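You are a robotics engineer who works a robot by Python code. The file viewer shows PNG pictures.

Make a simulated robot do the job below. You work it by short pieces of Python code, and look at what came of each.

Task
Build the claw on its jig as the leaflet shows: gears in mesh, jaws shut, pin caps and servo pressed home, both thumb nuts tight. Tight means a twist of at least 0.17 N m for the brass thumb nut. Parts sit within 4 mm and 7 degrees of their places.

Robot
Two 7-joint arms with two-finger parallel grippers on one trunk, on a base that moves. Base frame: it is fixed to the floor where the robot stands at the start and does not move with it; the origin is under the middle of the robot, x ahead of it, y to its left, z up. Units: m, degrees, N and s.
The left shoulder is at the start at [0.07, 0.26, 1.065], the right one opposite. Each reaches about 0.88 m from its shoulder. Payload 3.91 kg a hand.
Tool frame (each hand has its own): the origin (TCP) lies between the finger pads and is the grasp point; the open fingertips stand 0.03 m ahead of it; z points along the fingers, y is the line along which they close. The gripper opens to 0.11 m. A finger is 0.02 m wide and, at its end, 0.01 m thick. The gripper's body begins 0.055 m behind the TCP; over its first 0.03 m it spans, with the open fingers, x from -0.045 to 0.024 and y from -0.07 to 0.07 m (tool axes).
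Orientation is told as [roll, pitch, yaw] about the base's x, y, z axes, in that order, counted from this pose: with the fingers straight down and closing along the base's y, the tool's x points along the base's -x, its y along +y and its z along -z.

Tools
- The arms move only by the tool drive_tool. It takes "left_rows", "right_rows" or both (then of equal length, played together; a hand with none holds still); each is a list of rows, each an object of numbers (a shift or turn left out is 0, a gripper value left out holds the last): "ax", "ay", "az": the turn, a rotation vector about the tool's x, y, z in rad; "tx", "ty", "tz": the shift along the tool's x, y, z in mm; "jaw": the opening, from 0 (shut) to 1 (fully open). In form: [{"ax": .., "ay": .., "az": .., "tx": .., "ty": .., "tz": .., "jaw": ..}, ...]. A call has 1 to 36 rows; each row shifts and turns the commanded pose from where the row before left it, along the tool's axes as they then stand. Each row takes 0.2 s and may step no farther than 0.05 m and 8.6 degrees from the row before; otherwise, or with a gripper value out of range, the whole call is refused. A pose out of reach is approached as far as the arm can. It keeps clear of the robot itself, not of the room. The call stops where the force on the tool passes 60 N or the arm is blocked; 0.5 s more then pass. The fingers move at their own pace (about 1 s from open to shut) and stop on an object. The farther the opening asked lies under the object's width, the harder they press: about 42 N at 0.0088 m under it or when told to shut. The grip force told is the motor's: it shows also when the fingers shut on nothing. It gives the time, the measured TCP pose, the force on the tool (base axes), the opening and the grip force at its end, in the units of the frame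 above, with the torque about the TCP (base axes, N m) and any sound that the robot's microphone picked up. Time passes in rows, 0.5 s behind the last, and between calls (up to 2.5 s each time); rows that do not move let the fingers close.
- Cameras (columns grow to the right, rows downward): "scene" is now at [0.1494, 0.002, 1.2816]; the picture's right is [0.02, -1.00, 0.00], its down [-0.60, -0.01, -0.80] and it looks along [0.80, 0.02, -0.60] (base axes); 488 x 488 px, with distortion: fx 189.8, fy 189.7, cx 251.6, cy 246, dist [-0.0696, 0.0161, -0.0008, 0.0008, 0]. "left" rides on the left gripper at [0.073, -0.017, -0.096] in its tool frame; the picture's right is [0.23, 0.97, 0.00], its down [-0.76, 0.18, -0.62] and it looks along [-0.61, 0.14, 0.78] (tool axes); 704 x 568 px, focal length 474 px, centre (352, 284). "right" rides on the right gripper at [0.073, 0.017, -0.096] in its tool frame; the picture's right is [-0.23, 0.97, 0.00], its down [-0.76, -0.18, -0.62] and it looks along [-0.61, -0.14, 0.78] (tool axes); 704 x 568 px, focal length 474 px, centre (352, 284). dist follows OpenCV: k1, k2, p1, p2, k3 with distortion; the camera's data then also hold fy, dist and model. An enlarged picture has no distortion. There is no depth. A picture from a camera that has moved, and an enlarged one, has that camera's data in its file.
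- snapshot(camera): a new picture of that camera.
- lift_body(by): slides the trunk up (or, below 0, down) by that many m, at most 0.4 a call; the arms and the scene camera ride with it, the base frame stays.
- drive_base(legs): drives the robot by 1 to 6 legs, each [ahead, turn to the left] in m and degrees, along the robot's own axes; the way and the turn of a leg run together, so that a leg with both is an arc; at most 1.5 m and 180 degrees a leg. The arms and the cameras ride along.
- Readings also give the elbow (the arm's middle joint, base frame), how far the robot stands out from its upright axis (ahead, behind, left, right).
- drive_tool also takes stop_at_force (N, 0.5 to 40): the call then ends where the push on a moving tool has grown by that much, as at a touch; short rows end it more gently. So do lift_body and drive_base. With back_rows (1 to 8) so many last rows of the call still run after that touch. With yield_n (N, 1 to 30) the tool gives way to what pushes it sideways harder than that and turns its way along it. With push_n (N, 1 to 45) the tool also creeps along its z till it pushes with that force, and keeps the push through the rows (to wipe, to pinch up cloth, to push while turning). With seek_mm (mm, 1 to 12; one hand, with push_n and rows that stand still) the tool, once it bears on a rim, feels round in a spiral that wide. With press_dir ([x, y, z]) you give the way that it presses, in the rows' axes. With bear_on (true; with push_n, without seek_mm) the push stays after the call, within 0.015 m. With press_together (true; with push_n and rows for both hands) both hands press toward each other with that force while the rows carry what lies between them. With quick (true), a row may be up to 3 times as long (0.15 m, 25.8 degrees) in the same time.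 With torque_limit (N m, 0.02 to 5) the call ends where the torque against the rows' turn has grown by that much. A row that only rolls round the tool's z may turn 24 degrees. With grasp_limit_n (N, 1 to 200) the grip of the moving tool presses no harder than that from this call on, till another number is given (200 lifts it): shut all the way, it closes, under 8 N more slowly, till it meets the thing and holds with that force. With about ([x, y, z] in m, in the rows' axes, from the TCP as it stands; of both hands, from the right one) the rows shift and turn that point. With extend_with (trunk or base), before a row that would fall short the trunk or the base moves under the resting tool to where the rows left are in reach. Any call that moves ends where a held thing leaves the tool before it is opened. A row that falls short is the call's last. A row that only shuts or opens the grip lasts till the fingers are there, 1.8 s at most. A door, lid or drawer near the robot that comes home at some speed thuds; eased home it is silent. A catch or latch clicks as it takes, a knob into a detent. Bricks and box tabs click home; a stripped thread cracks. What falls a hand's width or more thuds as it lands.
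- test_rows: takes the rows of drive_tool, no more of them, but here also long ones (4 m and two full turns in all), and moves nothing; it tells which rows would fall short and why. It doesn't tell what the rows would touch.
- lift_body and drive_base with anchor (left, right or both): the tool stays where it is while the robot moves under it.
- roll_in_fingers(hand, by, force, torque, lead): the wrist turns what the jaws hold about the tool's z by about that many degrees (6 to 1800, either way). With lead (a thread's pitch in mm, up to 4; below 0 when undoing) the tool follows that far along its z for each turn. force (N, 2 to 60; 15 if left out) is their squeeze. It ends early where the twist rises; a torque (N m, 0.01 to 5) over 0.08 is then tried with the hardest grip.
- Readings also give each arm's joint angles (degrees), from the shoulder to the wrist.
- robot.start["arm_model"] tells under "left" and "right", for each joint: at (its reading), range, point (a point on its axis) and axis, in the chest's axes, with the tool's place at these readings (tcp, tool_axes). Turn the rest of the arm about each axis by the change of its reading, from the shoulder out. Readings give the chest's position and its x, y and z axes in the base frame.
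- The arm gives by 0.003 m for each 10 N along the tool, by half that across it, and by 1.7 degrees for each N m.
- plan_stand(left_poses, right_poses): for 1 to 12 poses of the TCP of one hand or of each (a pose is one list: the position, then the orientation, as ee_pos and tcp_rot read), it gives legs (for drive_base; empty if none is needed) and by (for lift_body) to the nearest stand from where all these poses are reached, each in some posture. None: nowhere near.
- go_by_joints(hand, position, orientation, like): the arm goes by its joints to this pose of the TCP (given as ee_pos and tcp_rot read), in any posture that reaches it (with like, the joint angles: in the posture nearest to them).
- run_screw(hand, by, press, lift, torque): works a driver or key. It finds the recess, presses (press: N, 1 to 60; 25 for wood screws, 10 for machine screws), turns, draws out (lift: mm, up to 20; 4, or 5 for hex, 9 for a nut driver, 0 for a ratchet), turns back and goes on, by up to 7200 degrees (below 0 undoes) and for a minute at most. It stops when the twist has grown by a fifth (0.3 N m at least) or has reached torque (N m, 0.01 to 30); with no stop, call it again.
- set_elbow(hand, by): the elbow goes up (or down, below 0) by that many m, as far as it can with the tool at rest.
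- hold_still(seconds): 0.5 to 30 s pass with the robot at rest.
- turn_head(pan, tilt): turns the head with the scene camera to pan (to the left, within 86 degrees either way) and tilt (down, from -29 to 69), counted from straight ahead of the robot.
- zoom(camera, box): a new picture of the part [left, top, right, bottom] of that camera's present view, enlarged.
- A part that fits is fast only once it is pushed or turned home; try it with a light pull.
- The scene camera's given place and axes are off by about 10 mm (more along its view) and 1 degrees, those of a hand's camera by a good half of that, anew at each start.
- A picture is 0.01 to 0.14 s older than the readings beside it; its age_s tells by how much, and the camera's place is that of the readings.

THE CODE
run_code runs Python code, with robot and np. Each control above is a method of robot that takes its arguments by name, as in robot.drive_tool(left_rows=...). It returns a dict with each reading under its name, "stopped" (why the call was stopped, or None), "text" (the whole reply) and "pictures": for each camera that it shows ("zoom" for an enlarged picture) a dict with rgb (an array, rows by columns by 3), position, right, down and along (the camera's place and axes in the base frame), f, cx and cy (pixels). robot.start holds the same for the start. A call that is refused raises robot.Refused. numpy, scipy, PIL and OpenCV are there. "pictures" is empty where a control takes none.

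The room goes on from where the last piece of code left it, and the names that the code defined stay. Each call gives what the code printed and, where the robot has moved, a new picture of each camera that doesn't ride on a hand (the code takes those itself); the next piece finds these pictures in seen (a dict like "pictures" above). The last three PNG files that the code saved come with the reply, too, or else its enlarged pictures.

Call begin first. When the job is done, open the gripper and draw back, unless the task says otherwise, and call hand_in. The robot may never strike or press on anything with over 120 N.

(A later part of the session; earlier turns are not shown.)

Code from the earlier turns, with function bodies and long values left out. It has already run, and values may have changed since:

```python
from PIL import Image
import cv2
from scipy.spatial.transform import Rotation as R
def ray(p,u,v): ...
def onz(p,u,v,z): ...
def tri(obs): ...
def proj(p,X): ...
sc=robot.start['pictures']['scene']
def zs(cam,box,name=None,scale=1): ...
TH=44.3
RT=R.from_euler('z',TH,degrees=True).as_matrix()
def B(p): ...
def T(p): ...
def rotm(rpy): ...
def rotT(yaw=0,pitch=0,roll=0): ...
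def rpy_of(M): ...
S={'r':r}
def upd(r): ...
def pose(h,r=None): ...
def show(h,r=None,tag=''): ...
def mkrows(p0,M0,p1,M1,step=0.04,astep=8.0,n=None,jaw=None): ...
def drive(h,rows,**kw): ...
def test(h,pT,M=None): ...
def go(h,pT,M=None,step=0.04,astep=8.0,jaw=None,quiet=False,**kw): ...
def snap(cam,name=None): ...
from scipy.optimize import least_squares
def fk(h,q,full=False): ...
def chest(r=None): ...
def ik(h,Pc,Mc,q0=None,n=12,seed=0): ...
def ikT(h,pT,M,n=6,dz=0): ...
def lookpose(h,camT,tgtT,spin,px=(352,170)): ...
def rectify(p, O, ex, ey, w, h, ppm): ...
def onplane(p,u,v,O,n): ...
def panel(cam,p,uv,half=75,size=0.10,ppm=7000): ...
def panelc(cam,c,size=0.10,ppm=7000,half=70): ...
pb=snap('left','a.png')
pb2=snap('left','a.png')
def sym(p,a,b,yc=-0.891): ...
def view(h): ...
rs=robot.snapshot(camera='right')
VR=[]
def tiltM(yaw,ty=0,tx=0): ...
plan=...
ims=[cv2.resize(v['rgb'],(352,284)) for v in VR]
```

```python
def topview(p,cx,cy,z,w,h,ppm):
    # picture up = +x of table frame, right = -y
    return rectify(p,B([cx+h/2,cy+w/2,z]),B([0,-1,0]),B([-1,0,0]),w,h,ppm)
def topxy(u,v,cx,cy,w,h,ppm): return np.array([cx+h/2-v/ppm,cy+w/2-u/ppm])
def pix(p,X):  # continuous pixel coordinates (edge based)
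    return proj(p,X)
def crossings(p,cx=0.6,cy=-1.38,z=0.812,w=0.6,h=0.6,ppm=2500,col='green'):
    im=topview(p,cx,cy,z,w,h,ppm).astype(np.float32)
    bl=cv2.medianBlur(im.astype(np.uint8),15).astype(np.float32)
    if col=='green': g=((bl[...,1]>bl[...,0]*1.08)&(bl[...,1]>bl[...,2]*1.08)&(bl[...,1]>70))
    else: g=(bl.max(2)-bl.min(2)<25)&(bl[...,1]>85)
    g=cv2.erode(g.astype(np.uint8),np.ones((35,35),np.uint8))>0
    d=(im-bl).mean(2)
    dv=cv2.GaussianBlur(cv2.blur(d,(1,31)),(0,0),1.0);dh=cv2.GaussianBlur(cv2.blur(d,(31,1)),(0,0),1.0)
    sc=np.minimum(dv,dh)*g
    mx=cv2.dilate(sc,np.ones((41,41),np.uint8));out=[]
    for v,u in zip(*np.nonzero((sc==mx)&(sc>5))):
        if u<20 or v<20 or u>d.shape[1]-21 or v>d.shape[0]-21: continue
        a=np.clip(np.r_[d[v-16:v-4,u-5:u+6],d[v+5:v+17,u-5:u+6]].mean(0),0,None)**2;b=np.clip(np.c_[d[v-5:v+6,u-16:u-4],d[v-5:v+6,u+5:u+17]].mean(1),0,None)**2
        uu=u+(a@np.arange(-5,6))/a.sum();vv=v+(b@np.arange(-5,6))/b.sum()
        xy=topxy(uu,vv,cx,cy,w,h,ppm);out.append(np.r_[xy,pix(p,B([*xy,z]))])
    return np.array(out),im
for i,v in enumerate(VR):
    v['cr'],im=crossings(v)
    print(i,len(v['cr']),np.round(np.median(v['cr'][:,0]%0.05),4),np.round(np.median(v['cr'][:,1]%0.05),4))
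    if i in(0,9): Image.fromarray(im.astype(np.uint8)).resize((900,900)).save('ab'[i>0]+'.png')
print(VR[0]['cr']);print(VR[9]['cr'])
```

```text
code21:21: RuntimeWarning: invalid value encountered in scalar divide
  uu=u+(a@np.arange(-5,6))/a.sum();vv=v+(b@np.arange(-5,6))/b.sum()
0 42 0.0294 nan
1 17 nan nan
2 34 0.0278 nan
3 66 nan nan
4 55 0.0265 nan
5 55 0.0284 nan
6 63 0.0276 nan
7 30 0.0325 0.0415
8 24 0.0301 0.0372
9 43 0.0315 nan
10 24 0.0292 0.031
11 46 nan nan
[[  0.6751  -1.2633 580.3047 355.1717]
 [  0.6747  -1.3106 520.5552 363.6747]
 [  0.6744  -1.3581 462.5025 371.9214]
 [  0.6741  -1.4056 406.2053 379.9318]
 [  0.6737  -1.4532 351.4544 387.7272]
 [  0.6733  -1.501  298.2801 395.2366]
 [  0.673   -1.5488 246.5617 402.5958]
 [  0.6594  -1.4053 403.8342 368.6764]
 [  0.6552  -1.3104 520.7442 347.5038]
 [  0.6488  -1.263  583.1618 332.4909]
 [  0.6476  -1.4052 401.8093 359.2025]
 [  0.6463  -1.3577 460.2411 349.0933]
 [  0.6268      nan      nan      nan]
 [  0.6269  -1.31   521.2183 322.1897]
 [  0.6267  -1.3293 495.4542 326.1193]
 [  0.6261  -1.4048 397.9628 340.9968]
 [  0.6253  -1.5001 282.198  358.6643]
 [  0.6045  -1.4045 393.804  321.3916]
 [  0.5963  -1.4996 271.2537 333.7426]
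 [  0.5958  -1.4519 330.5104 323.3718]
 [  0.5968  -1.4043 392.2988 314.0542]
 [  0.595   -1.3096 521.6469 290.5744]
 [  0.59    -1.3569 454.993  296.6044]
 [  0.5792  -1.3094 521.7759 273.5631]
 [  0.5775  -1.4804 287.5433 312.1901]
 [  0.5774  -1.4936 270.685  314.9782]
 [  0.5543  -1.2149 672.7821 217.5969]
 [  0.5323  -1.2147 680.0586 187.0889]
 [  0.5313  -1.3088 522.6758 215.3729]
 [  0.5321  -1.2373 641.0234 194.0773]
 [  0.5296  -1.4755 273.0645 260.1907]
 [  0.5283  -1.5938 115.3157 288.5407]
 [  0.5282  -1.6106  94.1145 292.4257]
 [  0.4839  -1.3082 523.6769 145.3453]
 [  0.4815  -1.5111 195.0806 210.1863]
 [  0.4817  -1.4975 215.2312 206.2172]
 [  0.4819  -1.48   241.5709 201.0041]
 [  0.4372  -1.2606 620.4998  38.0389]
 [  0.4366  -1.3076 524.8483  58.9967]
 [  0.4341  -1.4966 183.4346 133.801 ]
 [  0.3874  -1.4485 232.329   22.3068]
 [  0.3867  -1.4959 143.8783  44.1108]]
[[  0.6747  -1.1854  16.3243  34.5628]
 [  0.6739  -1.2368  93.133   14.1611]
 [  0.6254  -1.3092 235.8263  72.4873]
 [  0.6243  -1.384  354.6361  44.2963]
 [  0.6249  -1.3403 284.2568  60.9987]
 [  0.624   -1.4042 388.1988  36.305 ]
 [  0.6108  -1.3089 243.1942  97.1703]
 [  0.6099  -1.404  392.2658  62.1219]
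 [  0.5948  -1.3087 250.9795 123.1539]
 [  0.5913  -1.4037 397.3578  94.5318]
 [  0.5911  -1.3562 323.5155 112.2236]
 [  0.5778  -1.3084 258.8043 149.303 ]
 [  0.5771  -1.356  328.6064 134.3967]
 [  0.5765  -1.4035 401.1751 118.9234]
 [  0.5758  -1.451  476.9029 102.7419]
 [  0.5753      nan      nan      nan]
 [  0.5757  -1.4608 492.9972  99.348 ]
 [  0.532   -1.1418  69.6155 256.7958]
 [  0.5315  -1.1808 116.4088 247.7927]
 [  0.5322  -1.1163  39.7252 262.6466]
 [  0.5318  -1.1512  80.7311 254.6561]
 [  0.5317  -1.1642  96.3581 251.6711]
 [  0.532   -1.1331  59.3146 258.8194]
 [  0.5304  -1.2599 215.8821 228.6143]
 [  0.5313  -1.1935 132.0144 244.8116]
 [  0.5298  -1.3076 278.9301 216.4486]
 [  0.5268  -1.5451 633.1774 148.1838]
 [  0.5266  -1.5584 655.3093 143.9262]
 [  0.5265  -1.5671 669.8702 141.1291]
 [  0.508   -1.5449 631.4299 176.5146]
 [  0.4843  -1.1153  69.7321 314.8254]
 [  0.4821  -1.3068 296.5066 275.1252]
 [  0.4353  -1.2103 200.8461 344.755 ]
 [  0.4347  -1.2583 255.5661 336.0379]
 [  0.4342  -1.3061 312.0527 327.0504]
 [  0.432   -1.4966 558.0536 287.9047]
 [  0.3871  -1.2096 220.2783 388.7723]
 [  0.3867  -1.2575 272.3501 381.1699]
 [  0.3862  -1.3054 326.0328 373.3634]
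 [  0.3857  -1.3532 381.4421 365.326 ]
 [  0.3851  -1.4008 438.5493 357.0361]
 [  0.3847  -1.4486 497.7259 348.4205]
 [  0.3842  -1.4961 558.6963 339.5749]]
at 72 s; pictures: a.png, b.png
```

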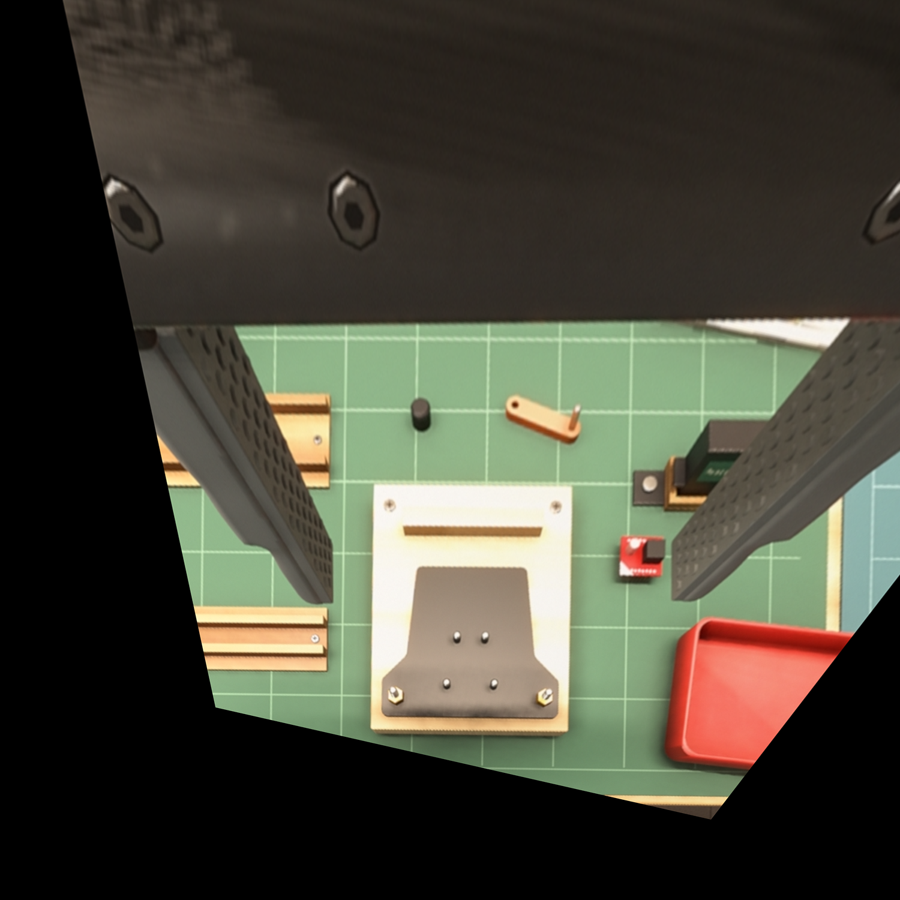

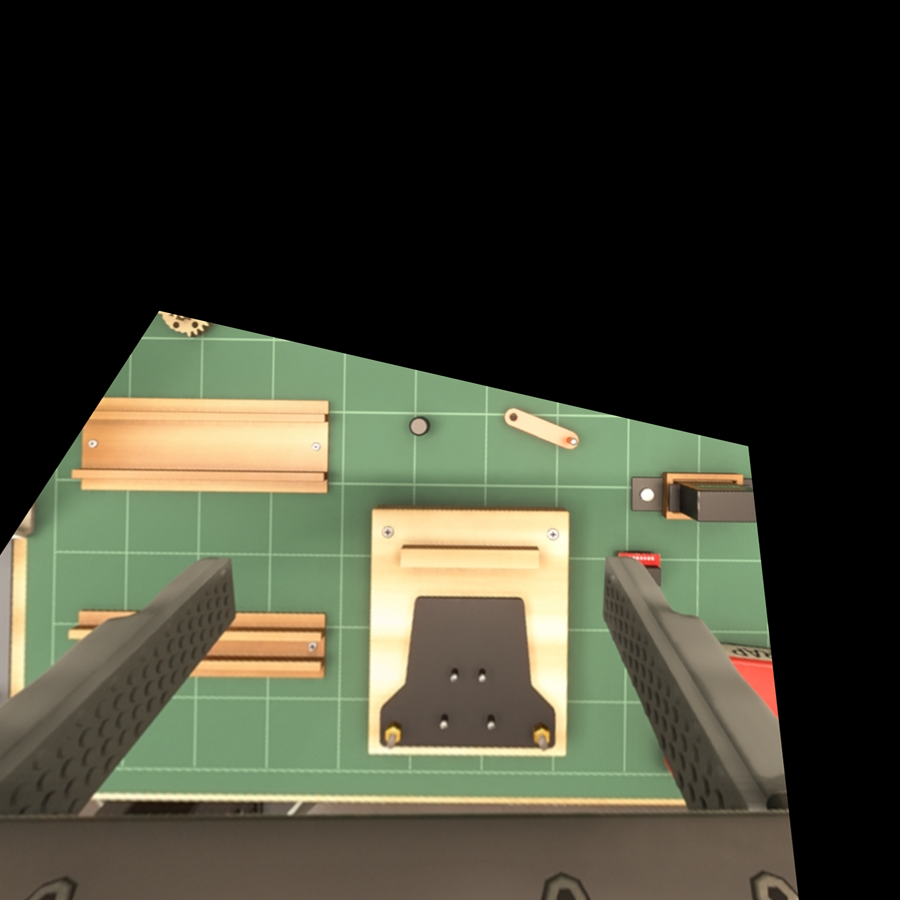

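```python
def crossings(p,cx=0.6,cy=-1.38,z=0.812,w=0.6,h=0.6,ppm=2500,col='green'):
    im=topview(p,cx,cy,z,w,h,ppm).astype(np.float32)
    bl=cv2.medianBlur(im.astype(np.uint8),15).astype(np.float32)
    if col=='green': g=((bl[...,1]>bl[...,0]*1.08)&(bl[...,1]>bl[...,2]*1.08)&(bl[...,1]>70))
    else: g=(bl.max(2)-bl.min(2)<30)&(bl[...,1]>85)
    g=cv2.erode(g.astype(np.uint8),np.ones((39,39),np.uint8))>0
    d=cv2.GaussianBlur((im-bl).mean(2),(0,0),0.8)
    a=cv2.blur(d,(1,11));b=cv2.blur(d,(11,1))
    sc=np.minimum(np.minimum(np.roll(a,11,0),np.roll(a,-11,0)),np.minimum(np.roll(b,11,1),np.roll(b,-11,1)))*g
    mx=cv2.dilate(sc,np.ones((41,41),np.uint8));out=[]
    for v,u in zip(*np.nonzero((sc==mx)&(sc>5))):
        if u<20 or v<20 or u>d.shape[1]-21 or v>d.shape[0]-21: continue
        a=np.clip(np.r_[d[v-16:v-5,u-5:u+6],d[v+6:v+17,u-5:u+6]].mean(0),0,None)**2;b=np.clip(np.c_[d[v-5:v+6,u-16:u-5],d[v-5:v+6,u+6:u+17]].mean(1),0,None)**2
        uu=u+(a@np.arange(-5,6))/a.sum();vv=v+(b@np.arange(-5,6))/b.sum()
        xy=topxy(uu,vv,cx,cy,w,h,ppm);out.append(np.r_[xy,pix(p,B([*xy,z]))])
    return np.array(out),im
def gridpt(g,ij):
    c,s=np.cos(g[3]),np.sin(g[3]);x=ij[:,0]*g[4];y=ij[:,1]*g[5]
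    return np.c_[g[0]+c*x-s*y,g[1]+s*x+c*y,np.full(len(x),g[2])]
g0=np.array([0.3862,-1.3054,0.812,-0.013,0.0478,0.0477])
def assign(v,g=g0):
    xy=v['cr'][:,:2]-g[:2];c,s=np.cos(g[3]),np.sin(g[3]);f=np.c_[(c*xy[:,0]+s*xy[:,1])/g[4],(-s*xy[:,0]+c*xy[:,1])/g[5]]
    ij=np.round(f);ok=np.abs(f-ij).max(1)<0.15;v['ij']=ij[ok];v['uv']=v['cr'][ok,2:]
for i,v in enumerate(VR):
    v['cr'],im=crossings(v);assign(v);print(i,len(v['cr']),len(v['ij']))
def projC(C,Rc,X,f=473.6,cx=352,cy=284):
    d=(X-C)@Rc;return np.c_[cx+f*d[:,0]/d[:,2],cy+f*d[:,1]/d[:,2]]
def calib(V,h,src='cam',freef=False):
    Cp=np.array([0.073,0.017 if h=='right' else -0.017,-0.096]);
    Rn=R.from_matrix([v['M'].T@np.array([v['right'],v['down'],v['along']]).T for v in V]).mean().as_matrix()
    def base(v):
        if src=='cam':
            M=R.from_matrix(np.array([v['right'],v['down'],v['along']]).T).as_matrix()@Rn.T;return v['position']-M@Cp,M
        return v['P'],v['M']
    def f(x):
        g=x[:6];res=[];k=x[12:15] if freef else np.zeros(3)
        for i,v in enumerate(V):
            e=x[15+6*i:21+6*i];P,M=base(v);P=P+e[:3];M=M@R.from_rotvec(e[3:]).as_matrix()
            C=P+M@(Cp+x[6:9]);Rc=M@R.from_rotvec(x[9:12]).as_matrix()@Rn
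            res.append(((projC(C,Rc,gridpt(g,v['ij'])@RT.T,473.6+k[0],352+k[1],284+k[2])-v['uv'])/0.15).ravel())
            res.append(np.r_[e[:3]/0.0005,e[3:]/0.002])
        res.append(x[12:15]*0.1)
        return np.concatenate(res)
    o=least_squares(f,np.r_[g0,np.zeros(9+6*len(V))],x_scale='jac',loss='soft_l1',f_scale=2)
    x=o.x;E=x[15:].reshape(-1,6);sd=np.sqrt(np.diag(np.linalg.inv(o.jac.T@o.jac)))
    print(src,'cost',o.cost,'n',len(o.fun),'grid',x[:6],'dp mm',x[6:9]*1000,'dr deg',np.degrees(x[9:12]),'k',x[12:15]);print(' sd',sd[6:9]*1000,np.degrees(sd[9:12]),'z',sd[2]*1000,'pose err',E[:,:3].std(0)*1000,np.degrees(E[:,3:].std(0)), 'med res',np.median(np.abs(o.fun))*0.15)
    return dict(p=Cp+x[6:9],R=R.from_rotvec(x[9:12]).as_matrix()@Rn,Rn=Rn,Cp=Cp,g=x[:6],E=E)
c1=calib(VR,'right','cam');c2=calib(VR,'right','read');c3=calib(VR,'right','cam',True)
```

```text
0 18 18
1 4 4
2 11 11
3 22 2
4 20 20
5 15 15
6 28 28
7 15 15
8 10 10
9 15 15
10 12 12
11 13 13
cam cost 47.14878301653384 n 401 grid [ 0.3844 -1.3006  0.8018 -0.0214  0.0498  0.0498] dp mm [ 5.4381  0.1299 -4.5162] dr deg [-0.3298  0.4513  0.3104] k [0. 0. 0.]
 sd [0.4802 0.4371 1.6666] [0.0371 0.0386 0.1988] z 1.6109889167224445 pose err [0.4743 0.4619 0.5149] [0.0305 0.0592 0.0439] med res 0.039427770622523894
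read cost 50.32862056734788 n 401 grid [ 0.3837 -1.3007  0.8032 -0.0169  0.0499  0.0499] dp mm [ 5.5362 -0.5304 -6.234 ] dr deg [-0.3233  0.4671  0.0522] k [-0. -0. -0.]
 sd [0.5008 0.474  1.6883] [0.0378 0.0383 0.2141] z 1.6440433121226723 pose err [0.5549 0.5684 0.4483] [0.0529 0.0429 0.0493] med res 0.03821452741792087
cam cost 46.62973827238396 n 401 grid [ 0.3844 -1.3006  0.8019 -0.0214  0.0498  0.0497] dp mm [ 5.4718  0.1771 -4.6712] dr deg [-0.3263  0.4208  0.3084] k [0.1848 0.0869 0.2875]
 sd [0.55   0.4495 1.7281] [0.0415 0.086  0.199 ] z 1.625301351522458 pose err [0.4798 0.4653 0.5104] [0.0301 0.0592 0.0438] med res 0.03859332493771802
at 72 s; pictures: none, as the robot has not moved
```

```python
CPN={'right':np.array([0.073,0.017,-0.096]),'left':np.array([0.073,-0.017,-0.096])}
RN={'right':c1['Rn']}
def fused(v):
    h=v['h'];M=R.from_matrix(np.array([v['right'],v['down'],v['along']]).T).as_matrix()@RN[h].T
    P=v['position']-M@CPN[h]
    return (P+v['P'])/2,R.from_matrix([M,v['M']]).mean().as_matrix()
def calib2(V,h,g0):
    Cp=CPN[h];Rn=RN[h];F=[fused(v) for v in V]
    def f(x):
        g=np.r_[x[:4],.05,.05];res=[]
        for i,v in enumerate(V):
            e=x[10+6*i:16+6*i];P,M=F[i];P=P+e[:3];M=M@R.from_rotvec(e[3:]).as_matrix()
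            C=P+M@(Cp+x[4:7]);Rc=M@R.from_rotvec(x[7:10]).as_matrix()@Rn
            res.append(((projC(C,Rc,gridpt(g,v['ij'])@RT.T)-v['uv'])/0.1).ravel())
            res.append(np.r_[e[:3]/0.0004,e[3:]/0.0012])
        return np.concatenate(res)
    o=least_squares(f,np.r_[g0[:4],np.zeros(6+6*len(V))],x_scale='jac',loss='soft_l1',f_scale=2)
    x=o.x;E=x[10:].reshape(-1,6);sd=np.sqrt(np.diag(np.linalg.inv(o.jac.T@o.jac)))
    print('cost',o.cost,'grid',x[:4],'dp mm',x[4:7]*1000,'dr deg',np.degrees(x[7:10]));print(' sd',sd[4:7]*1000,np.degrees(sd[7:10]),'z',sd[2]*1000,'pose err',E[:,:3].std(0)*1000,np.degrees(E[:,3:].std(0)))
    return dict(p=Cp+x[4:7],R=R.from_rotvec(x[7:10]).as_matrix()@Rn,g=np.r_[x[:4],.05,.05],E=E)
cr=calib2(VR,'right',c1['g']);CAL={'right':cr};G=cr['g']
def setcam(p,C,Rc):
    p['position']=C;p['right'],p['down'],p['along']=Rc.T.copy()
def cview(h):
    v=view(h);v['raw']={k:v[k].copy() for k in['position','right','down','along']}
    P,M=fused(v);v['Pf'],v['Mf']=P,M
    setcam(v,P+M@CAL[h]['p'],M@CAL[h]['R']);return v
def czoom(v,uv,half=59):
    # enlarged picture with the camera pose of the view v
    w=half*704/568;u0=int(np.clip(uv[0]-w,0,704-2*w));v0=int(np.clip(uv[1]-half,0,568-2*half))
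    z=dict(robot.zoom(camera=v['h'],box=[u0,v0,int(u0+2*w),int(v0+2*half)])['pictures']['zoom'])
    for k in['position','right','down','along']: z[k]=v[k]
    z['h']=v['h'];return z
go('right',[0.50,-1.36,0.95],rotT(180));go('right',[0.49,-1.38,0.90],rotT(170))
v=cview('right');Image.fromarray(v['rgb']).save('a.png')
z1=czoom(v,proj(v,B([0.46,-1.395,0.82])),half=100);Image.fromarray(z1['rgb']).save('b.png');print({k:z1[k] for k in['f','cx','cy']},proj(v,B([0.46,-1.395,0.82])))
```

```text
cost 151.51458306684356 grid [ 0.3837 -1.3004  0.8018 -0.0187] dp mm [ 5.8058 -0.2473 -5.5659] dr deg [-0.3337  0.477   0.1628]
 sd [0.1563 0.3199 1.1793] [0.0233 0.0243 0.1409] z 1.1789707396880762 pose err [0.347  0.3283 0.3446] [0.0268 0.04   0.0328]
 right T [ 0.5    -1.362   0.9497] rpyT [  -0.2    0.1 -179.9] F [0.2 0.1 0.4] Tq [-0.03 -0.    0.  ] w 0.1098 gf 0.0 stop None
 right T [ 0.4912 -1.3809  0.901 ] rpyT [  0.2   0.1 170.2] F [-0.1 -0.6  0.8] Tq [-0.01  0.01  0.04] w 0.1098 gf 0.0 stop None
{'f': 1345.1, 'cx': 185.9, 'cy': 488.5} [411.8188 212.9427]
at 77 s; pictures: scene, a.png, b.png
```

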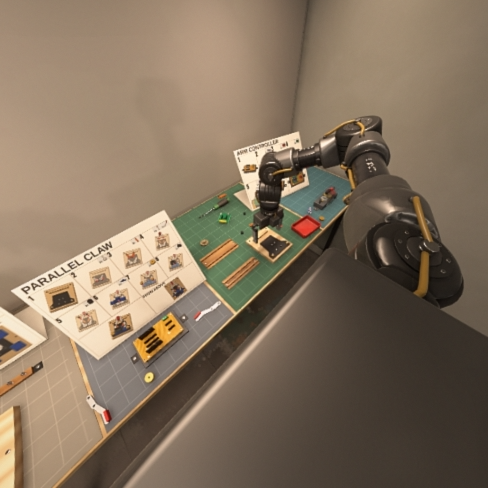

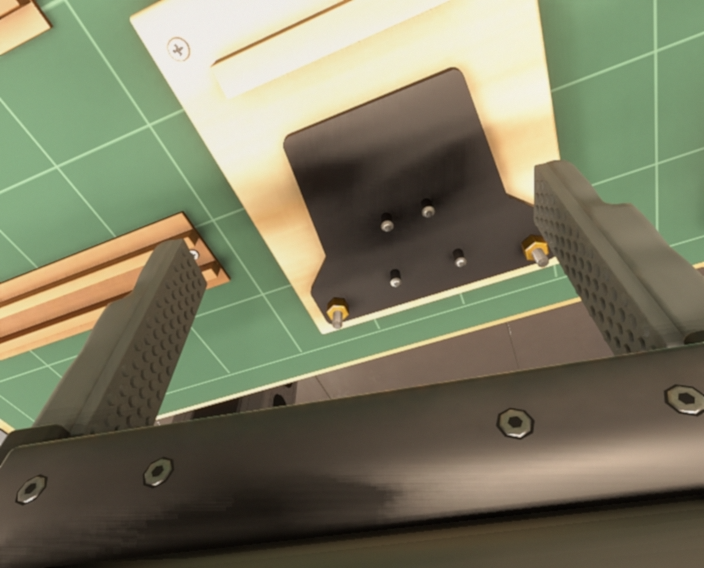

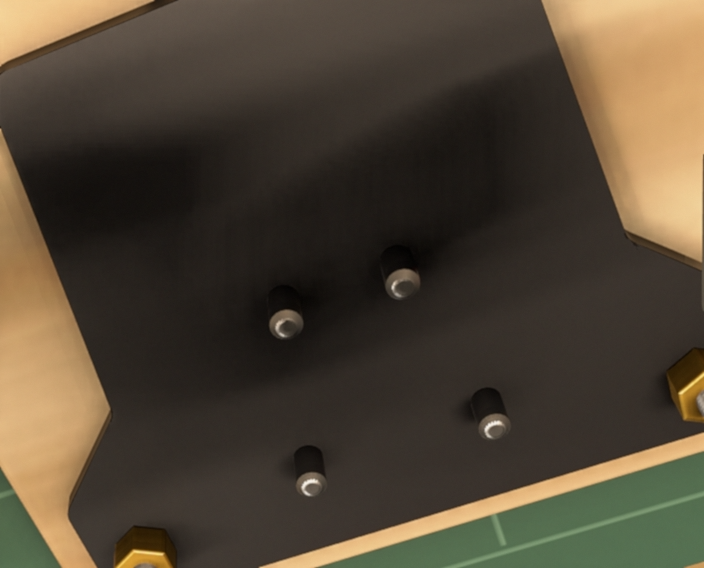

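```python
def refine(v,G,quiet=False,col='green'):
    C0=v['position'];R0_=np.array([v['right'],v['down'],v['along']]).T;c=T(C0+v['along']*0.15)
    v['cr'],_=crossings(v,c[0],c[1],G[2],0.5,0.5,2500,col)
    if len(v['cr'])<1: print('no grid');return v
    assign(v,G);X=gridpt(G,v['ij'])@RT.T
    def f(e): return np.r_[((projC(C0+e[:3],R.from_rotvec(e[3:]).as_matrix()@R0_,X)-v['uv'])/0.15).ravel(),e[:3]/0.0006,e[3:]/0.0012]
    o=least_squares(f,np.zeros(6),x_scale='jac',loss='soft_l1',f_scale=2);e=o.x
    setcam(v,C0+e[:3],R.from_rotvec(e[3:]).as_matrix()@R0_)
    if not quiet: print('grid n',len(X),'shift mm',np.round(T(e[:3])*1000,2),'rot',np.round(np.degrees(T(e[3:])),2),'res',round(np.median(np.abs(o.fun))*0.15,2))
    return v
JV=[]
tg=[0.462,-1.395,0.825]
def addJ():
    upd(robot.hold_still(seconds=0.5))
    v=refine(cview('right'),G);zs_=[czoom(v,proj(v,B(t)),half=hf) for t,hf in [(tg,70),([0.437,-1.342,0.828],48),([0.435,-1.445,0.828],48)]];JV.append((v,zs_))
go('right',[0.46,-1.395,0.90],rotT(180));addJ()
go('right',[0.455,-1.385,0.90],rotT(90));addJ()
go('right',[0.45,-1.395,0.90],rotT(0));addJ()
ims=[topview(zs_[0],tg[0],tg[1],0.825,0.05,0.05,9000) for v,zs_ in JV]
Image.fromarray(np.hstack(ims)).save('a.png')
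ims=[np.vstack([topview(zs_[1],0.437,-1.342,0.83,0.03,0.03,12000),topview(zs_[2],0.435,-1.445,0.83,0.03,0.03,12000)]) for v,zs_ in JV]
Image.fromarray(np.hstack(ims)).save('b.png')
```

```text
right T [ 0.4594 -1.3952  0.8996] rpyT [  -0.2   -0.3 -179.8] F [ 0.9  0.1 -0.6] Tq [0.01 0.02 0.02] w 0.1098 gf 0.1 stop None
grid n 4 shift mm [-0.43  1.15  0.78] rot [ 0.06  0.02 -0.02] res 0.04
 right T [ 0.4546 -1.3834  0.9005] rpyT [-0.4 -0.3 90. ] F [ 0.2  0.1 -0.1] Tq [-0.04  0.02 -0.01] w 0.1098 gf 0.0 stop None
grid n 5 shift mm [0.32 0.62 0.15] rot [ 0.04 -0.02 -0.  ] res 0.02
 right T [ 0.4517 -1.3949  0.8995] rpyT [-0.3  0.2 -0.2] F [-0.5 -0.6 -0.1] Tq [-0.    0.03 -0.01] w 0.1098 gf 0.1 stop None
grid n 4 shift mm [-0.69  0.1  -0.39] rot [-0.06  0.08  0.01] res 0.06
at 85 s; pictures: scene, a.png, b.png
```

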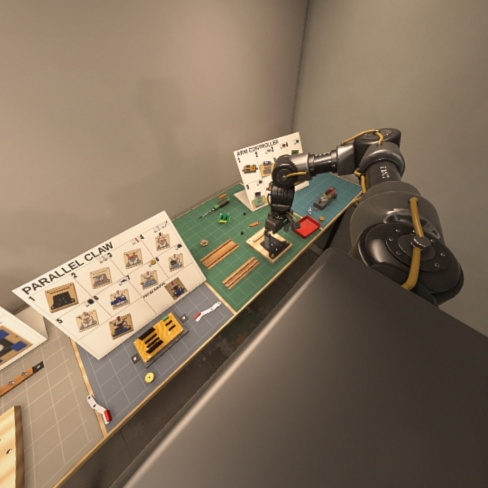

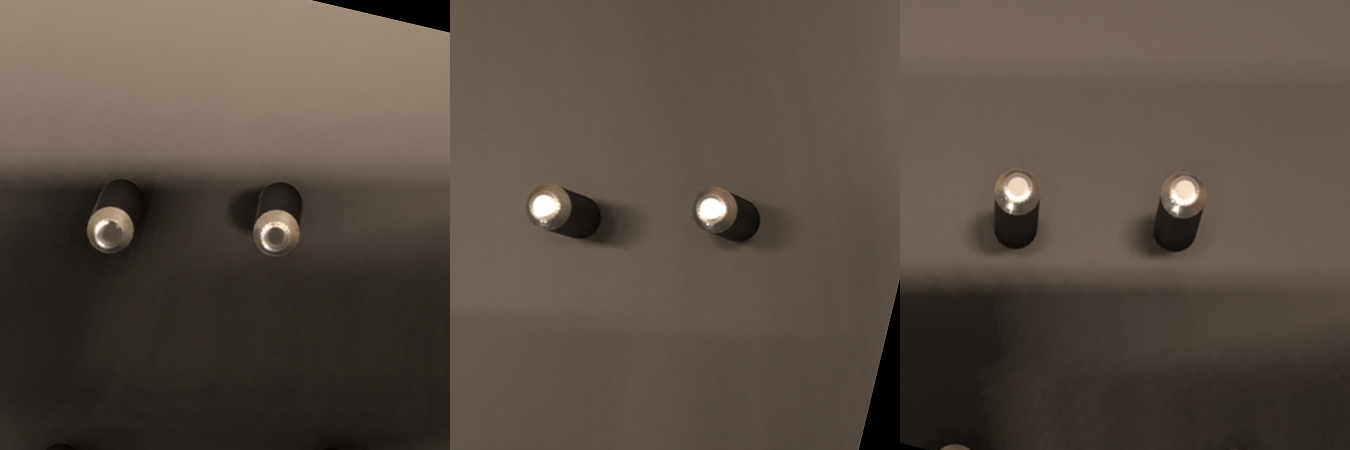

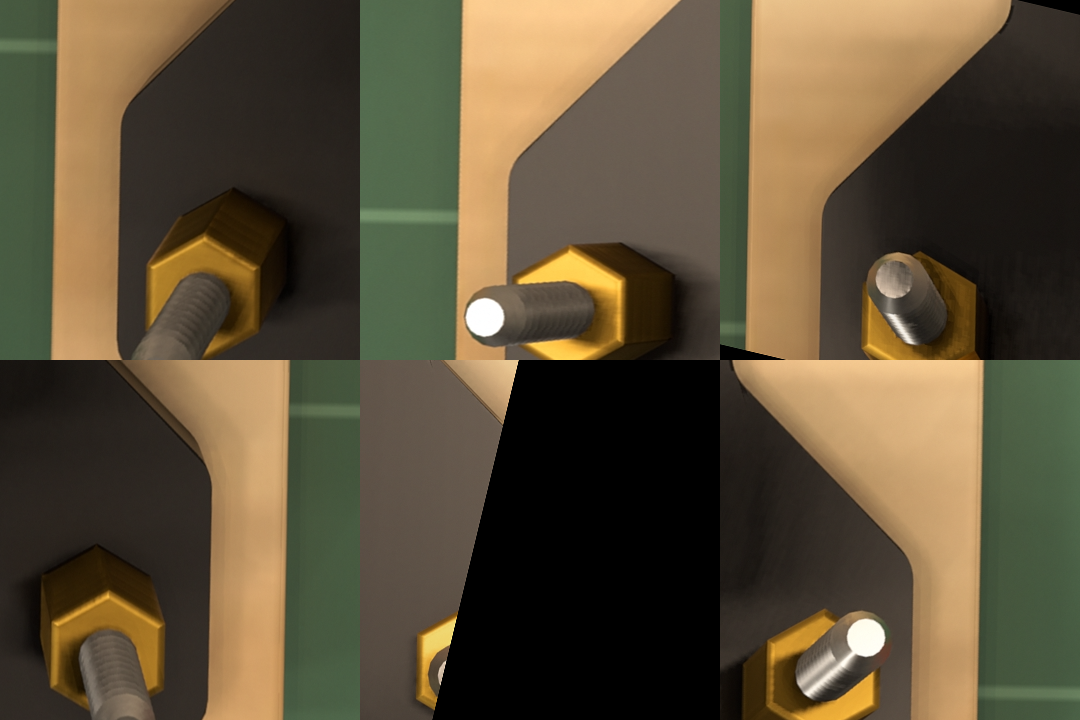

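```python
def tv_obs(p,u,v,cx,cy,z,w,h,ppm):
    return (p,*proj(p,B([*topxy(u,v,cx,cy,w,h,ppm),z])))
def triJ(pts,zi,cx,cy,z,w,ppm):
    X,e=tri([tv_obs(JV[k][1][zi],u,v,cx,cy,z,w,w,ppm) for k,(u,v) in pts.items()]);return T(X),np.round(np.array(e)*1000,2)
a=(0,0.462,-1.395,0.825,0.05,9000)
print('L tip',triJ({0:(108,234),1:(544-450,206),2:(1017-900,188)},*a))
print('R tip',triJ({0:(275,237),1:(711-450,209),2:(1184-900,190)},*a))
print('L ring',triJ({0:(110.5,229.5),1:(549-450,207),2:(1017-900,193)},*a))
print('L base',triJ({0:(121,200),1:(581-450,218),2:(1016-900,228)},*a))
print('R base',triJ({0:(281,203),1:(739-450,221),2:(1175-900,231)},*a))
b=(1,0.437,-1.342,0.83,0.03,12000)
print('studL tip',triJ({1:(484-360,317),2:(893-720,278)},*b))
print('hex top far vertex',triJ({0:(205,235),1:(571-360,245),2:(919-720,251)},*b))
ims=[topview(zs_[0],0.445,-1.395,0.823,0.06,0.06,7500) for v,zs_ in JV]
ims2=[topview(v,0.445,-1.395,0.823,0.06,0.06,7500) for v,zs_ in JV]
Image.fromarray(np.vstack([np.hstack(ims),np.hstack(ims2)])).save('a.png')
```

```text
L tip (array([ 0.4633, -1.3829,  0.8302]), array([0.01, 0.02, 0.03]))
R tip (array([ 0.463 , -1.4009,  0.8303]), array([0.01, 0.06, 0.06]))
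L ring (array([ 0.4633, -1.3829,  0.8292]), array([0.05, 0.02, 0.05]))
L base (array([ 0.4633, -1.383 ,  0.8216]), array([0.07, 0.09, 0.06]))
R base (array([ 0.463 , -1.401 ,  0.8216]), array([0.06, 0.08, 0.03]))
studL tip (array([ 0.4261, -1.3431,  0.838 ]), array([0.05, 0.05]))
hex top far vertex (array([ 0.4315, -1.3434,  0.8285]), array([0.08, 0.09, 0.15]))
at 85 s; pictures: a.png
```

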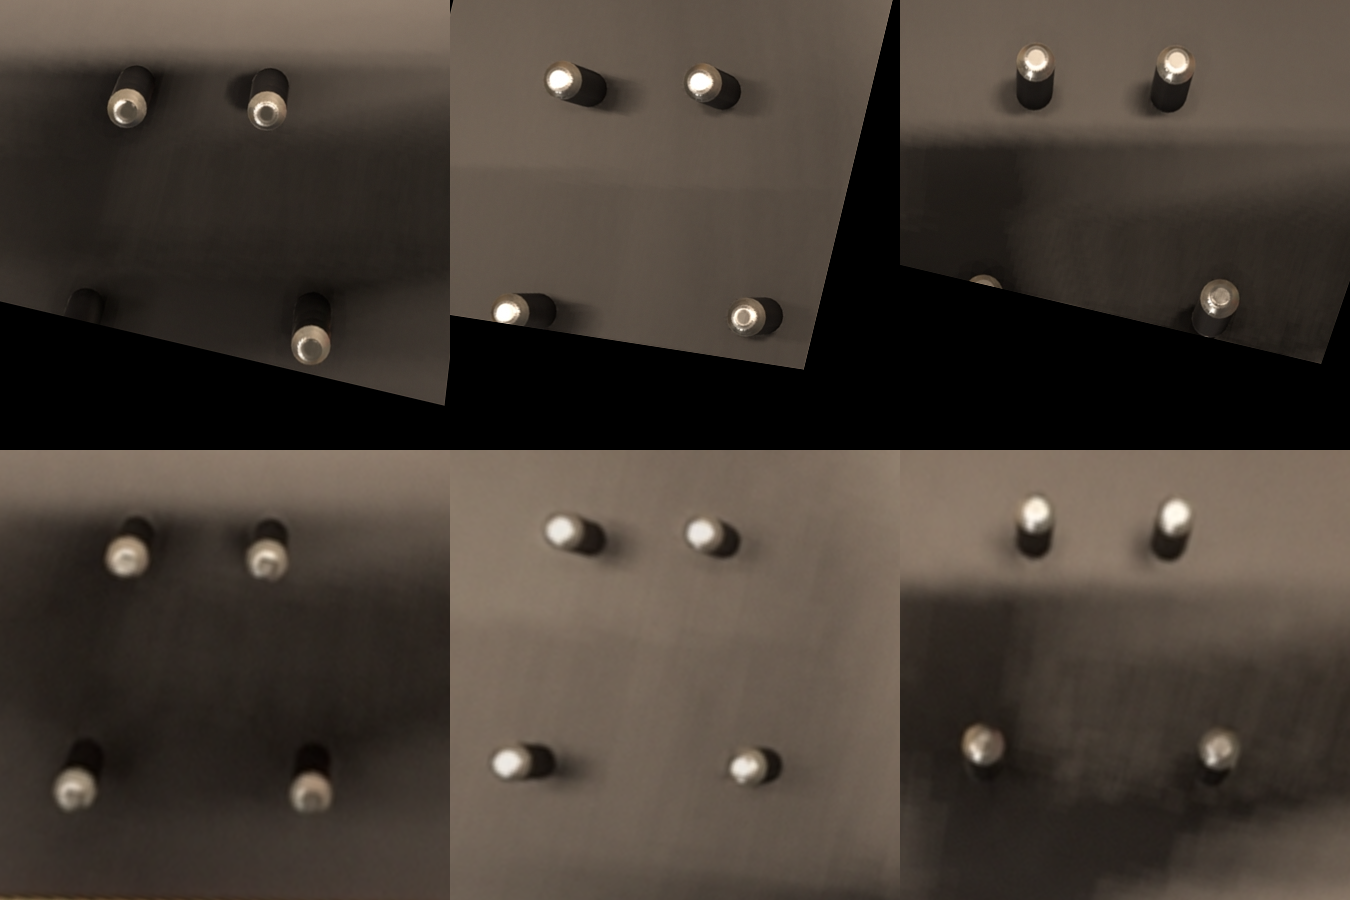

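```python
a=(0,0.445,-1.395,0.823,0.06,7500)
print('gR tip',triJ({0:(310,349),1:(744-450,317),2:(1221-900,296)},*a))
print('gL tip',onz(*tv_obs(JV[1][1][0],506-450,313,*a[1:]),0.8302)@RT)
print('studR tip',onz(*tv_obs(JV[2][1][2],866-720,637-360,0.435,-1.445,0.83,0.03,0.03,12000),0.838)@RT)
# touch on the bare mat at (0.69,-1.40)
go('right',[0.60,-1.40,0.93],rotT(0),jaw=0.0)
go('right',[0.69,-1.40,0.88],rotT(0))
upd(robot.hold_still(seconds=0.5))
v=refine(cview('right'),G);Image.fromarray(v['rgb']).save('a.png')
z1=czoom(v,(370,200),80);Image.fromarray(z1['rgb']).save('b.png')
```

```text
gR tip (array([ 0.4329, -1.4066,  0.8303]), array([0.03, 0.03, 0.02]))
Traceback (most recent call last):
  File "code26", line 3, in <module>
    print('gL tip',onz(*tv_obs(JV[1][1][0],506-450,313,*a[1:]),0.8302)@RT)
                        ~~~~~~^^^^^^^^^^^^^^^^^^^^^^^^^^^^^^^^
TypeError: tv_obs() missing 1 required positional argument: 'ppm'
at 85 s; pictures: none, as the robot has not moved
```

```python
print('gL tip',onz(*tv_obs(JV[1][1][0],506-450,313,0.445,-1.395,0.823,0.06,0.06,7500),0.8302)@RT)
print('studR tip',onz(*tv_obs(JV[2][1][2],866-720,637-360,0.435,-1.445,0.83,0.03,0.03,12000),0.838)@RT)
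go('right',[0.60,-1.40,0.93],rotT(0),jaw=0.0)
go('right',[0.69,-1.40,0.88],rotT(0))
upd(robot.hold_still(seconds=0.5))
v=refine(cview('right'),G);Image.fromarray(v['rgb']).save('a.png')
z1=czoom(v,(370,200),80);Image.fromarray(z1['rgb']).save('b.png')
```

```text
gL tip [ 0.4334 -1.3761  0.8302]
studR tip [ 0.4244 -1.4392  0.838 ]
 right T [ 0.5994 -1.3999  0.9308] rpyT [ 0.2 -0.1  0. ] F [-0.1 -0.4  0.7] Tq [0.01 0.01 0.04] w 0.0 gf 30.9 stop None
 right T [ 0.6893 -1.3993  0.8799] rpyT [-0.1  0.   0.1] F [-0.1  0.4 -0.2] Tq [-0.05 -0.04  0.01] w 0.0 gf 31.2 stop None
grid n 11 shift mm [-0.34 -1.08  0.22] rot [ 0.03  0.05 -0.01] res 0.02
at 89 s; pictures: scene, a.png, b.png
```

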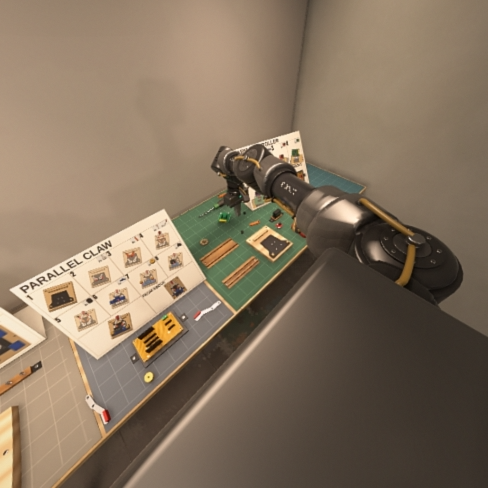

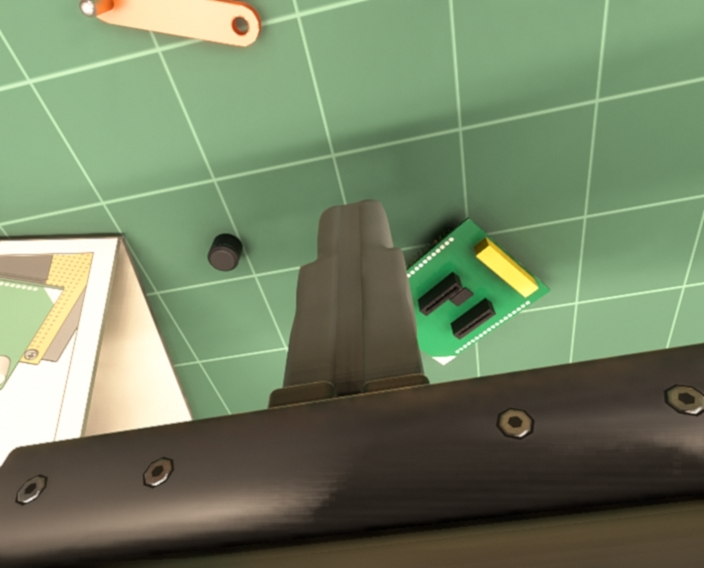

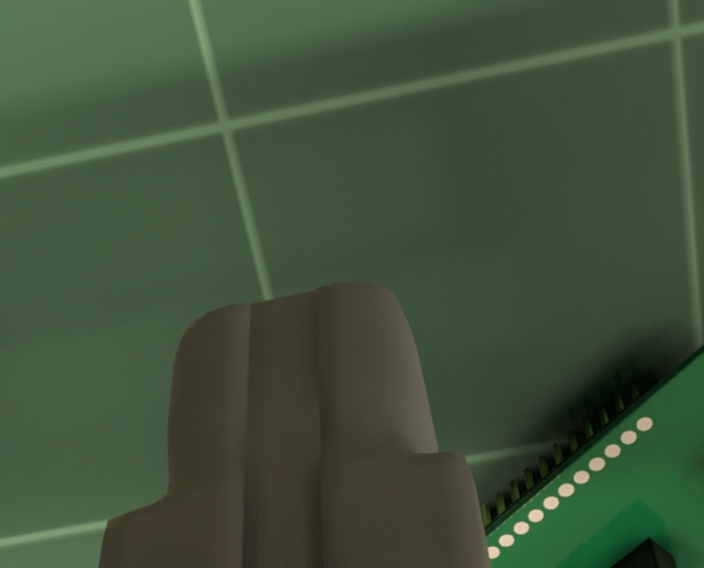

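```python
go('right',[0.69,-1.40,0.842],rotT(0))
def down(h,mm,f=3,step=1.0,**kw):
    n=int(np.ceil(abs(mm)/step));r=upd(robot.drive_tool(**{h+'_rows':[dict(tz=mm/n)]*n},stop_at_force=f,**kw));show(h);return r
r=down('right',16,3,0.5)
r=upd(robot.hold_still(seconds=1));show('right')
v=refine(cview('right'),G);Image.fromarray(v['rgb']).save('a.png')
def tcp_of(v):
    h=v['h'];M=np.array([v['right'],v['down'],v['along']]).T@CAL[h]['R'].T;return T(v['position']-M@CAL[h]['p']),M
print(tcp_of(v)[0]);vt=v
```

```text
right T [ 0.6896 -1.4015  0.8417] rpyT [-0.2 -0.1  0.1] F [-0.2  0.8 -0.7] Tq [-0.01  0.01 -0.01] w 0.0 gf 30.7 stop None
 right T [ 0.6906 -1.4025  0.831 ] rpyT [-0.2 -0.1  0.1] F [-0.6  0.4  0.3] Tq [-0.02  0.01 -0.01] w 0.0 gf 31.1 stop stopped in row 23 (right hand): the force on the tool changed by as much as was asked; the commanded pose now lies on the row's line, as far along as the tool got
 right T [ 0.6906 -1.4025  0.831 ] rpyT [-0.2 -0.1  0.1] F [-0.2 -0.4  1. ] Tq [ 0.01  0.01 -0.01] w 0.0 gf 31.0 stop None
grid n 5 shift mm [-0.66  0.12  0.84] rot [ 0.06  0.02 -0.06] res 0.06
[ 0.6899 -1.403   0.8319]
at 96 s; pictures: scene, a.png
```

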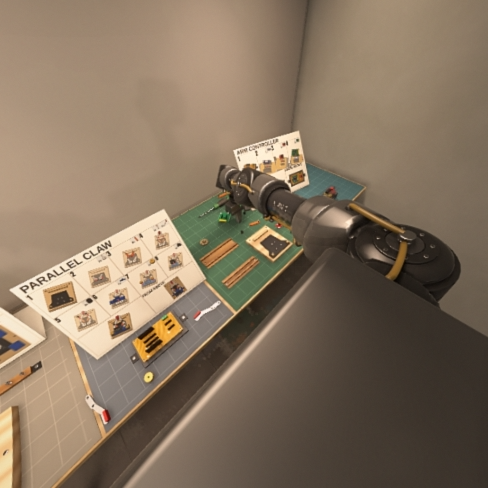

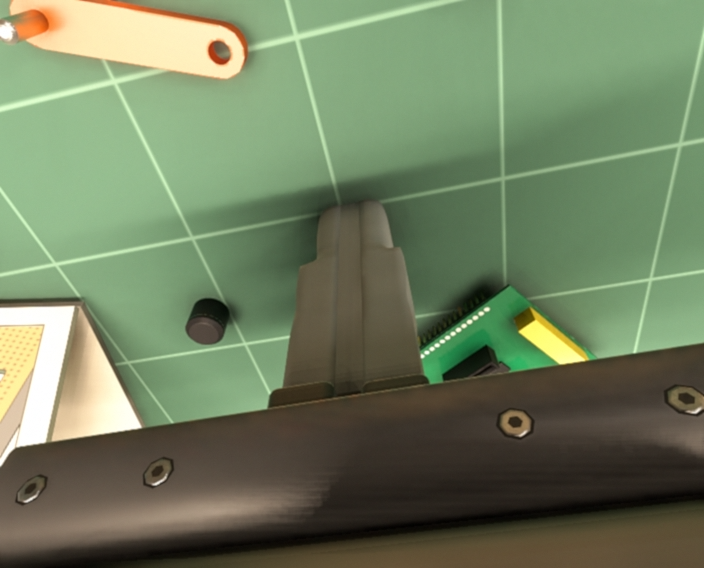

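```python
def toolpt(h,p,u,v,zt):
    d=CAL[h]['R']@np.array([(u-p['cx'])/p['f'],(v-p['cy'])/p['f'],1]);o=CAL[h]['p'];return o+d*(zt-o[2])/d[2]
print('tip edge',toolpt('right',z1,285,298,0.030),toolpt('right',z1,250,304,0.030),toolpt('right',z1,316,291,0.030))
def rel(h,d=(0,0,0),yaw=0,n=1,about=None,jaw=None,**kw):
    # shift in table frame (mm), yaw about the vertical (deg) - relative to the commanded pose
    P,M=pose(h);rv=M.T@np.array([0,0,np.radians(yaw)])/n;rows=[]
    dv=B(d)/1.0
    if about is not None:
        a=B(about)-P;dv=dv+(a-R.from_euler('z',yaw,degrees=True).apply(a))*1000
    n=int(max(n,np.ceil(np.linalg.norm(dv)/45),np.ceil(abs(yaw)/8)));rv=M.T@np.array([0,0,np.radians(yaw)])/n
    for i in range(n):
        t=M.T@dv/n;row=dict(tx=float(t[0]),ty=float(t[1]),tz=float(t[2]),ax=float(rv[0]),ay=float(rv[1]),az=float(rv[2]))
        if jaw is not None: row['jaw']=float(jaw)
        rows.append(row);M=M@R.from_rotvec(rv).as_matrix()
    return drive(h,rows,**kw)
rel('right',(0,0,20))
prev=None
for d in [(0,0,0),(0.3,0,0),(0.3,0,0),(0,0.3,0),(0,0.3,0),(-0.6,0,0),(0,-0.6,0),(0,0,-1),(0,0,-3),(2,0,0),(0,0,0)]:
    rel('right',d);v=refine(cview('right'),G,True);p,M=tcp_of(v)
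    if prev is not None: print(d,np.round((p-prev)*1000,2),np.round(rpy_of(RT.T@M),2),np.round((T(pose('right')[0])-p)*1000,2))
    prev=p
```

```text
tip edge [0.0095 0.0003 0.03  ] [ 0.0097 -0.0028  0.03  ] [0.0096 0.0031 0.03  ]
(0.3, 0, 0) [-0.25  0.25  0.44] [-0.1   0.02  0.06] [ 0.47  1.77 -0.11]
(0.3, 0, 0) [ 0.08 -0.07 -0.17] [-0.1   0.03  0.06] [ 0.39  1.84 -0.04]
(0, 0.3, 0) [ 0.12 -0.01  0.39] [-0.09  0.04  0.08] [0.48 1.78 0.27]
(0, 0.3, 0) [0.02 0.01 0.37] [-0.08  0.03  0.07] [ 0.39  1.84 -0.01]
(-0.6, 0, 0) [-0.43  0.45 -0.25] [-0.08  0.05  0.09] [0.11 1.38 0.94]
(0, -0.6, 0) [-0.74 -0.32  0.82] [-0.07  0.04  0.03] [ 0.07  2.04 -0.58]
(0, 0, -1) [ 0.31 -0.01 -0.87] [-0.09  0.05  0.07] [ 0.64 -0.34 -0.92]
(0, 0, -3) [ 0.05 -0.19 -3.34] [-0.12  0.01 -0.  ] [1.49 1.35 0.02]
(2, 0, 0) [ 1.35 -0.21 -0.25] [-0.09 -0.01  0.09] [ 0.49  0.92 -0.13]
(0, 0, 0) [ 0.58  0.09 -0.19] [-0.11 -0.01  0.05] [-0.02  1.05 -0.04]
at 102 s; pictures: scene
```

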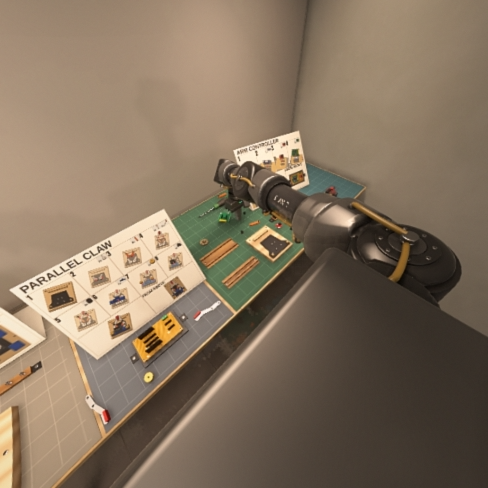

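```python
go('right',[0.60,-1.35,1.05],rotT(10),jaw=0.5)
print(test('right',[0.52,-1.20,1.20],rotT(10)))
go('right',[0.52,-1.20,1.20],rotT(10));print(S['r']['right_joint angles'])
for rob,cz,pT,yw in [([0.33,-0.45],1.3,[0.872,-0.68,0.833],8),([0.33,-0.45],1.38,[0.872,-0.68,0.833],8),([0.33,-0.45],1.42,[0.872,-0.68,0.833],8),([0.33,-0.45],1.38,[0.872,-0.825,0.833],5),([0.33,-0.45],1.38,[0.85,-0.825,1.15],5)]:
    Pc=np.array(pT)-np.array(rob+[cz])
    for m,q,e in ik('right',Pc,rotm([0,0,yw]),S['r']['right_joint angles'],n=1):
        pts=fk('right',q,True)[2]
        print(rob,cz,round(m),np.round(q),[np.round(p+np.array(rob+[cz]),2) for p in pts[3:6]])
```

```text
right T [ 0.6001 -1.3502  1.0516] rpyT [0.  0.3 9.8] F [-0.1 -0.1  0.1] Tq [0.   0.   0.01] w 0.0549 gf 0.0 stop None
every row is in reach
 right T [ 0.522  -1.2006  1.1996] rpyT [-0.1 -0.5 10.1] F [-0.4  0.2 -0.8] Tq [-0.03  0.03  0.01] w 0.0549 gf 0.0 stop None
[140.1, 38.5, -125.3, 111.4, -75.5, 34.1, 145.6]
[0.33, -0.45] 1.3 20 [  76.   25. -108.   78.  -64.   -8.  135.] [array([ 0.74, -0.84,  1.2 ]), array([ 0.88, -0.69,  1.1 ]), array([ 0.87, -0.68,  1.02])]
[0.33, -0.45] 1.38 27 [  67.   21. -108.   64.  -57.   -8.  126.] [array([ 0.73, -0.82,  1.23]), array([ 0.88, -0.69,  1.1 ]), array([ 0.87, -0.68,  1.02])]
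[0.33, -0.45] 1.42 30 [  62.   17. -107.   54.  -54.   -7.  120.] [array([ 0.72, -0.79,  1.24]), array([ 0.88, -0.69,  1.1 ]), array([ 0.87, -0.68,  1.02])]
[0.33, -0.45] 1.38 24 [ 61.  35. -94.  58. -60.  -9. 107.] [array([ 0.69, -0.9 ,  1.22]), array([ 0.88, -0.84,  1.1 ]), array([ 0.87, -0.83,  1.02])]
[0.33, -0.45] 1.38 14 [ 115.   45. -125.  101.  -70.   14.  138.] [array([ 0.67, -0.96,  1.48]), array([ 0.84, -0.81,  1.42]), array([ 0.85, -0.83,  1.34])]
at 105 s; pictures: scene
```

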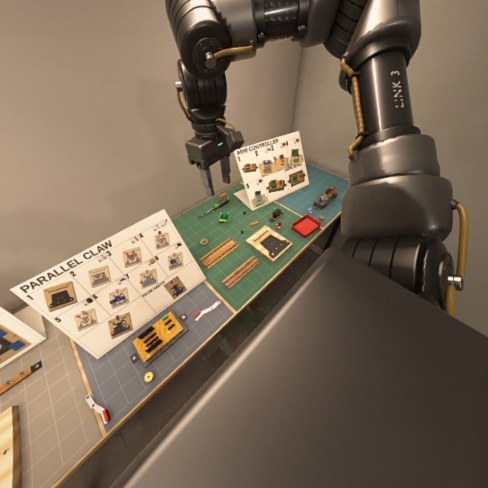

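```python
print('leg',T(onz(sc,211,414,0.0)))
def where():
    x,y,hd=S['r']['robot x, y, heading'];c,C=chest();p=T(c);return p[0],p[1],np.degrees(np.arctan2(C[1,0],C[0,0]))-TH
def goto(x,y,xs=0.08):
    assert min(pose('left')[0][2],pose('right')[0][2])>1.17
    x0,y0,h0=where()
    if abs(y-y0)>0.03:
        if x0>xs+0.02:
            r=upd(robot.drive_base(legs=[[-(x0-xs),0]]));x0,y0,h0=where()
            if r['stopped']: print(r['stopped']);return
        xm=min(x,xs);a=np.degrees(np.arctan2(y-y0,xm-x0));d=np.hypot(y-y0,xm-x0)
        if abs(a)>100: a-=180*np.sign(a);d=-d
        r=upd(robot.drive_base(legs=[[0,a-h0],[d,0],[0,-a]]));x0,y0,h0=where()
        if r['stopped']: print(r['stopped']);return
    if abs(h0)>1.5: r=upd(robot.drive_base(legs=[[0,-h0]]));x0,y0,h0=where()
    if abs(x-x0)>0.01:
        r=upd(robot.drive_base(legs=[[x-x0,0]]))
        if r['stopped']: print(r['stopped'])
    print('at',np.round(where(),3),'chest z',chest()[0][2])
upd(robot.lift_body(by=1.38-chest()[0][2]))
upd(robot.turn_head(pan=0,tilt=50))
goto(0.25,-0.52)
show('left');show('right')
```

```text
leg [ 0.4239 -0.1031  0.    ]
at [ 0.25  -0.519 -0.313] chest z 1.3771
 left T [ 0.704  -0.1822  1.3564] rpyT [ -0.1   0.2 -90.7] F [-0.4 -0.1 -0.2] Tq [-0.03  0.01  0.02] w 0.1099 gf 0.1 stop None
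 right T [ 0.7197 -0.8362  1.3237] rpyT [ 0.3 -0.3  9.4] F [-0.2  0.1  0. ] Tq [ 0.01 -0.01  0.02] w 0.0549 gf 0.0 stop None
at 121 s; pictures: scene
```

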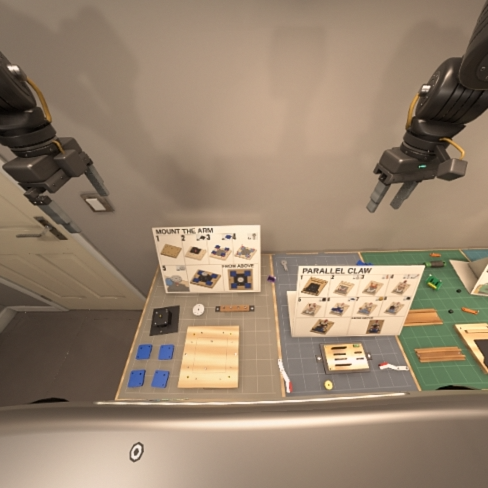

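```python
goto(0.33,-0.52)
go('right',[0.80,-0.74,1.18],rotT(0));print(S['r']['right_joint angles'],T(S['r']['right_elbow']))
va=cview('right');Image.fromarray(va['rgb']).save('a.png')
go('right',[0.80,-0.70,1.18],rotT(60))
vb=cview('right');Image.fromarray(vb['rgb']).save('b.png')
```

```text
at [ 0.337 -0.52  -0.309] chest z 1.3766
 right T [ 0.7965 -0.7486  1.1914] rpyT [-0.1 -0.2  0.9] F [ 0.2 -0.6 -0.5] Tq [-0.01 -0.01  0.  ] w 0.0549 gf 0.1 stop None
[108.4, 34.4, -99.9, 118.4, -83.3, 13.4, 172.2] [ 0.7112 -0.9692  1.4759]
 right T [ 0.8004 -0.6982  1.18  ] rpyT [ 0.1 -0.1 60.3] F [ 0.1 -0.1  0.1] Tq [ 0.   -0.01 -0.03] w 0.0549 gf 0.1 stop None
at 127 s; pictures: scene, a.png, b.png
```

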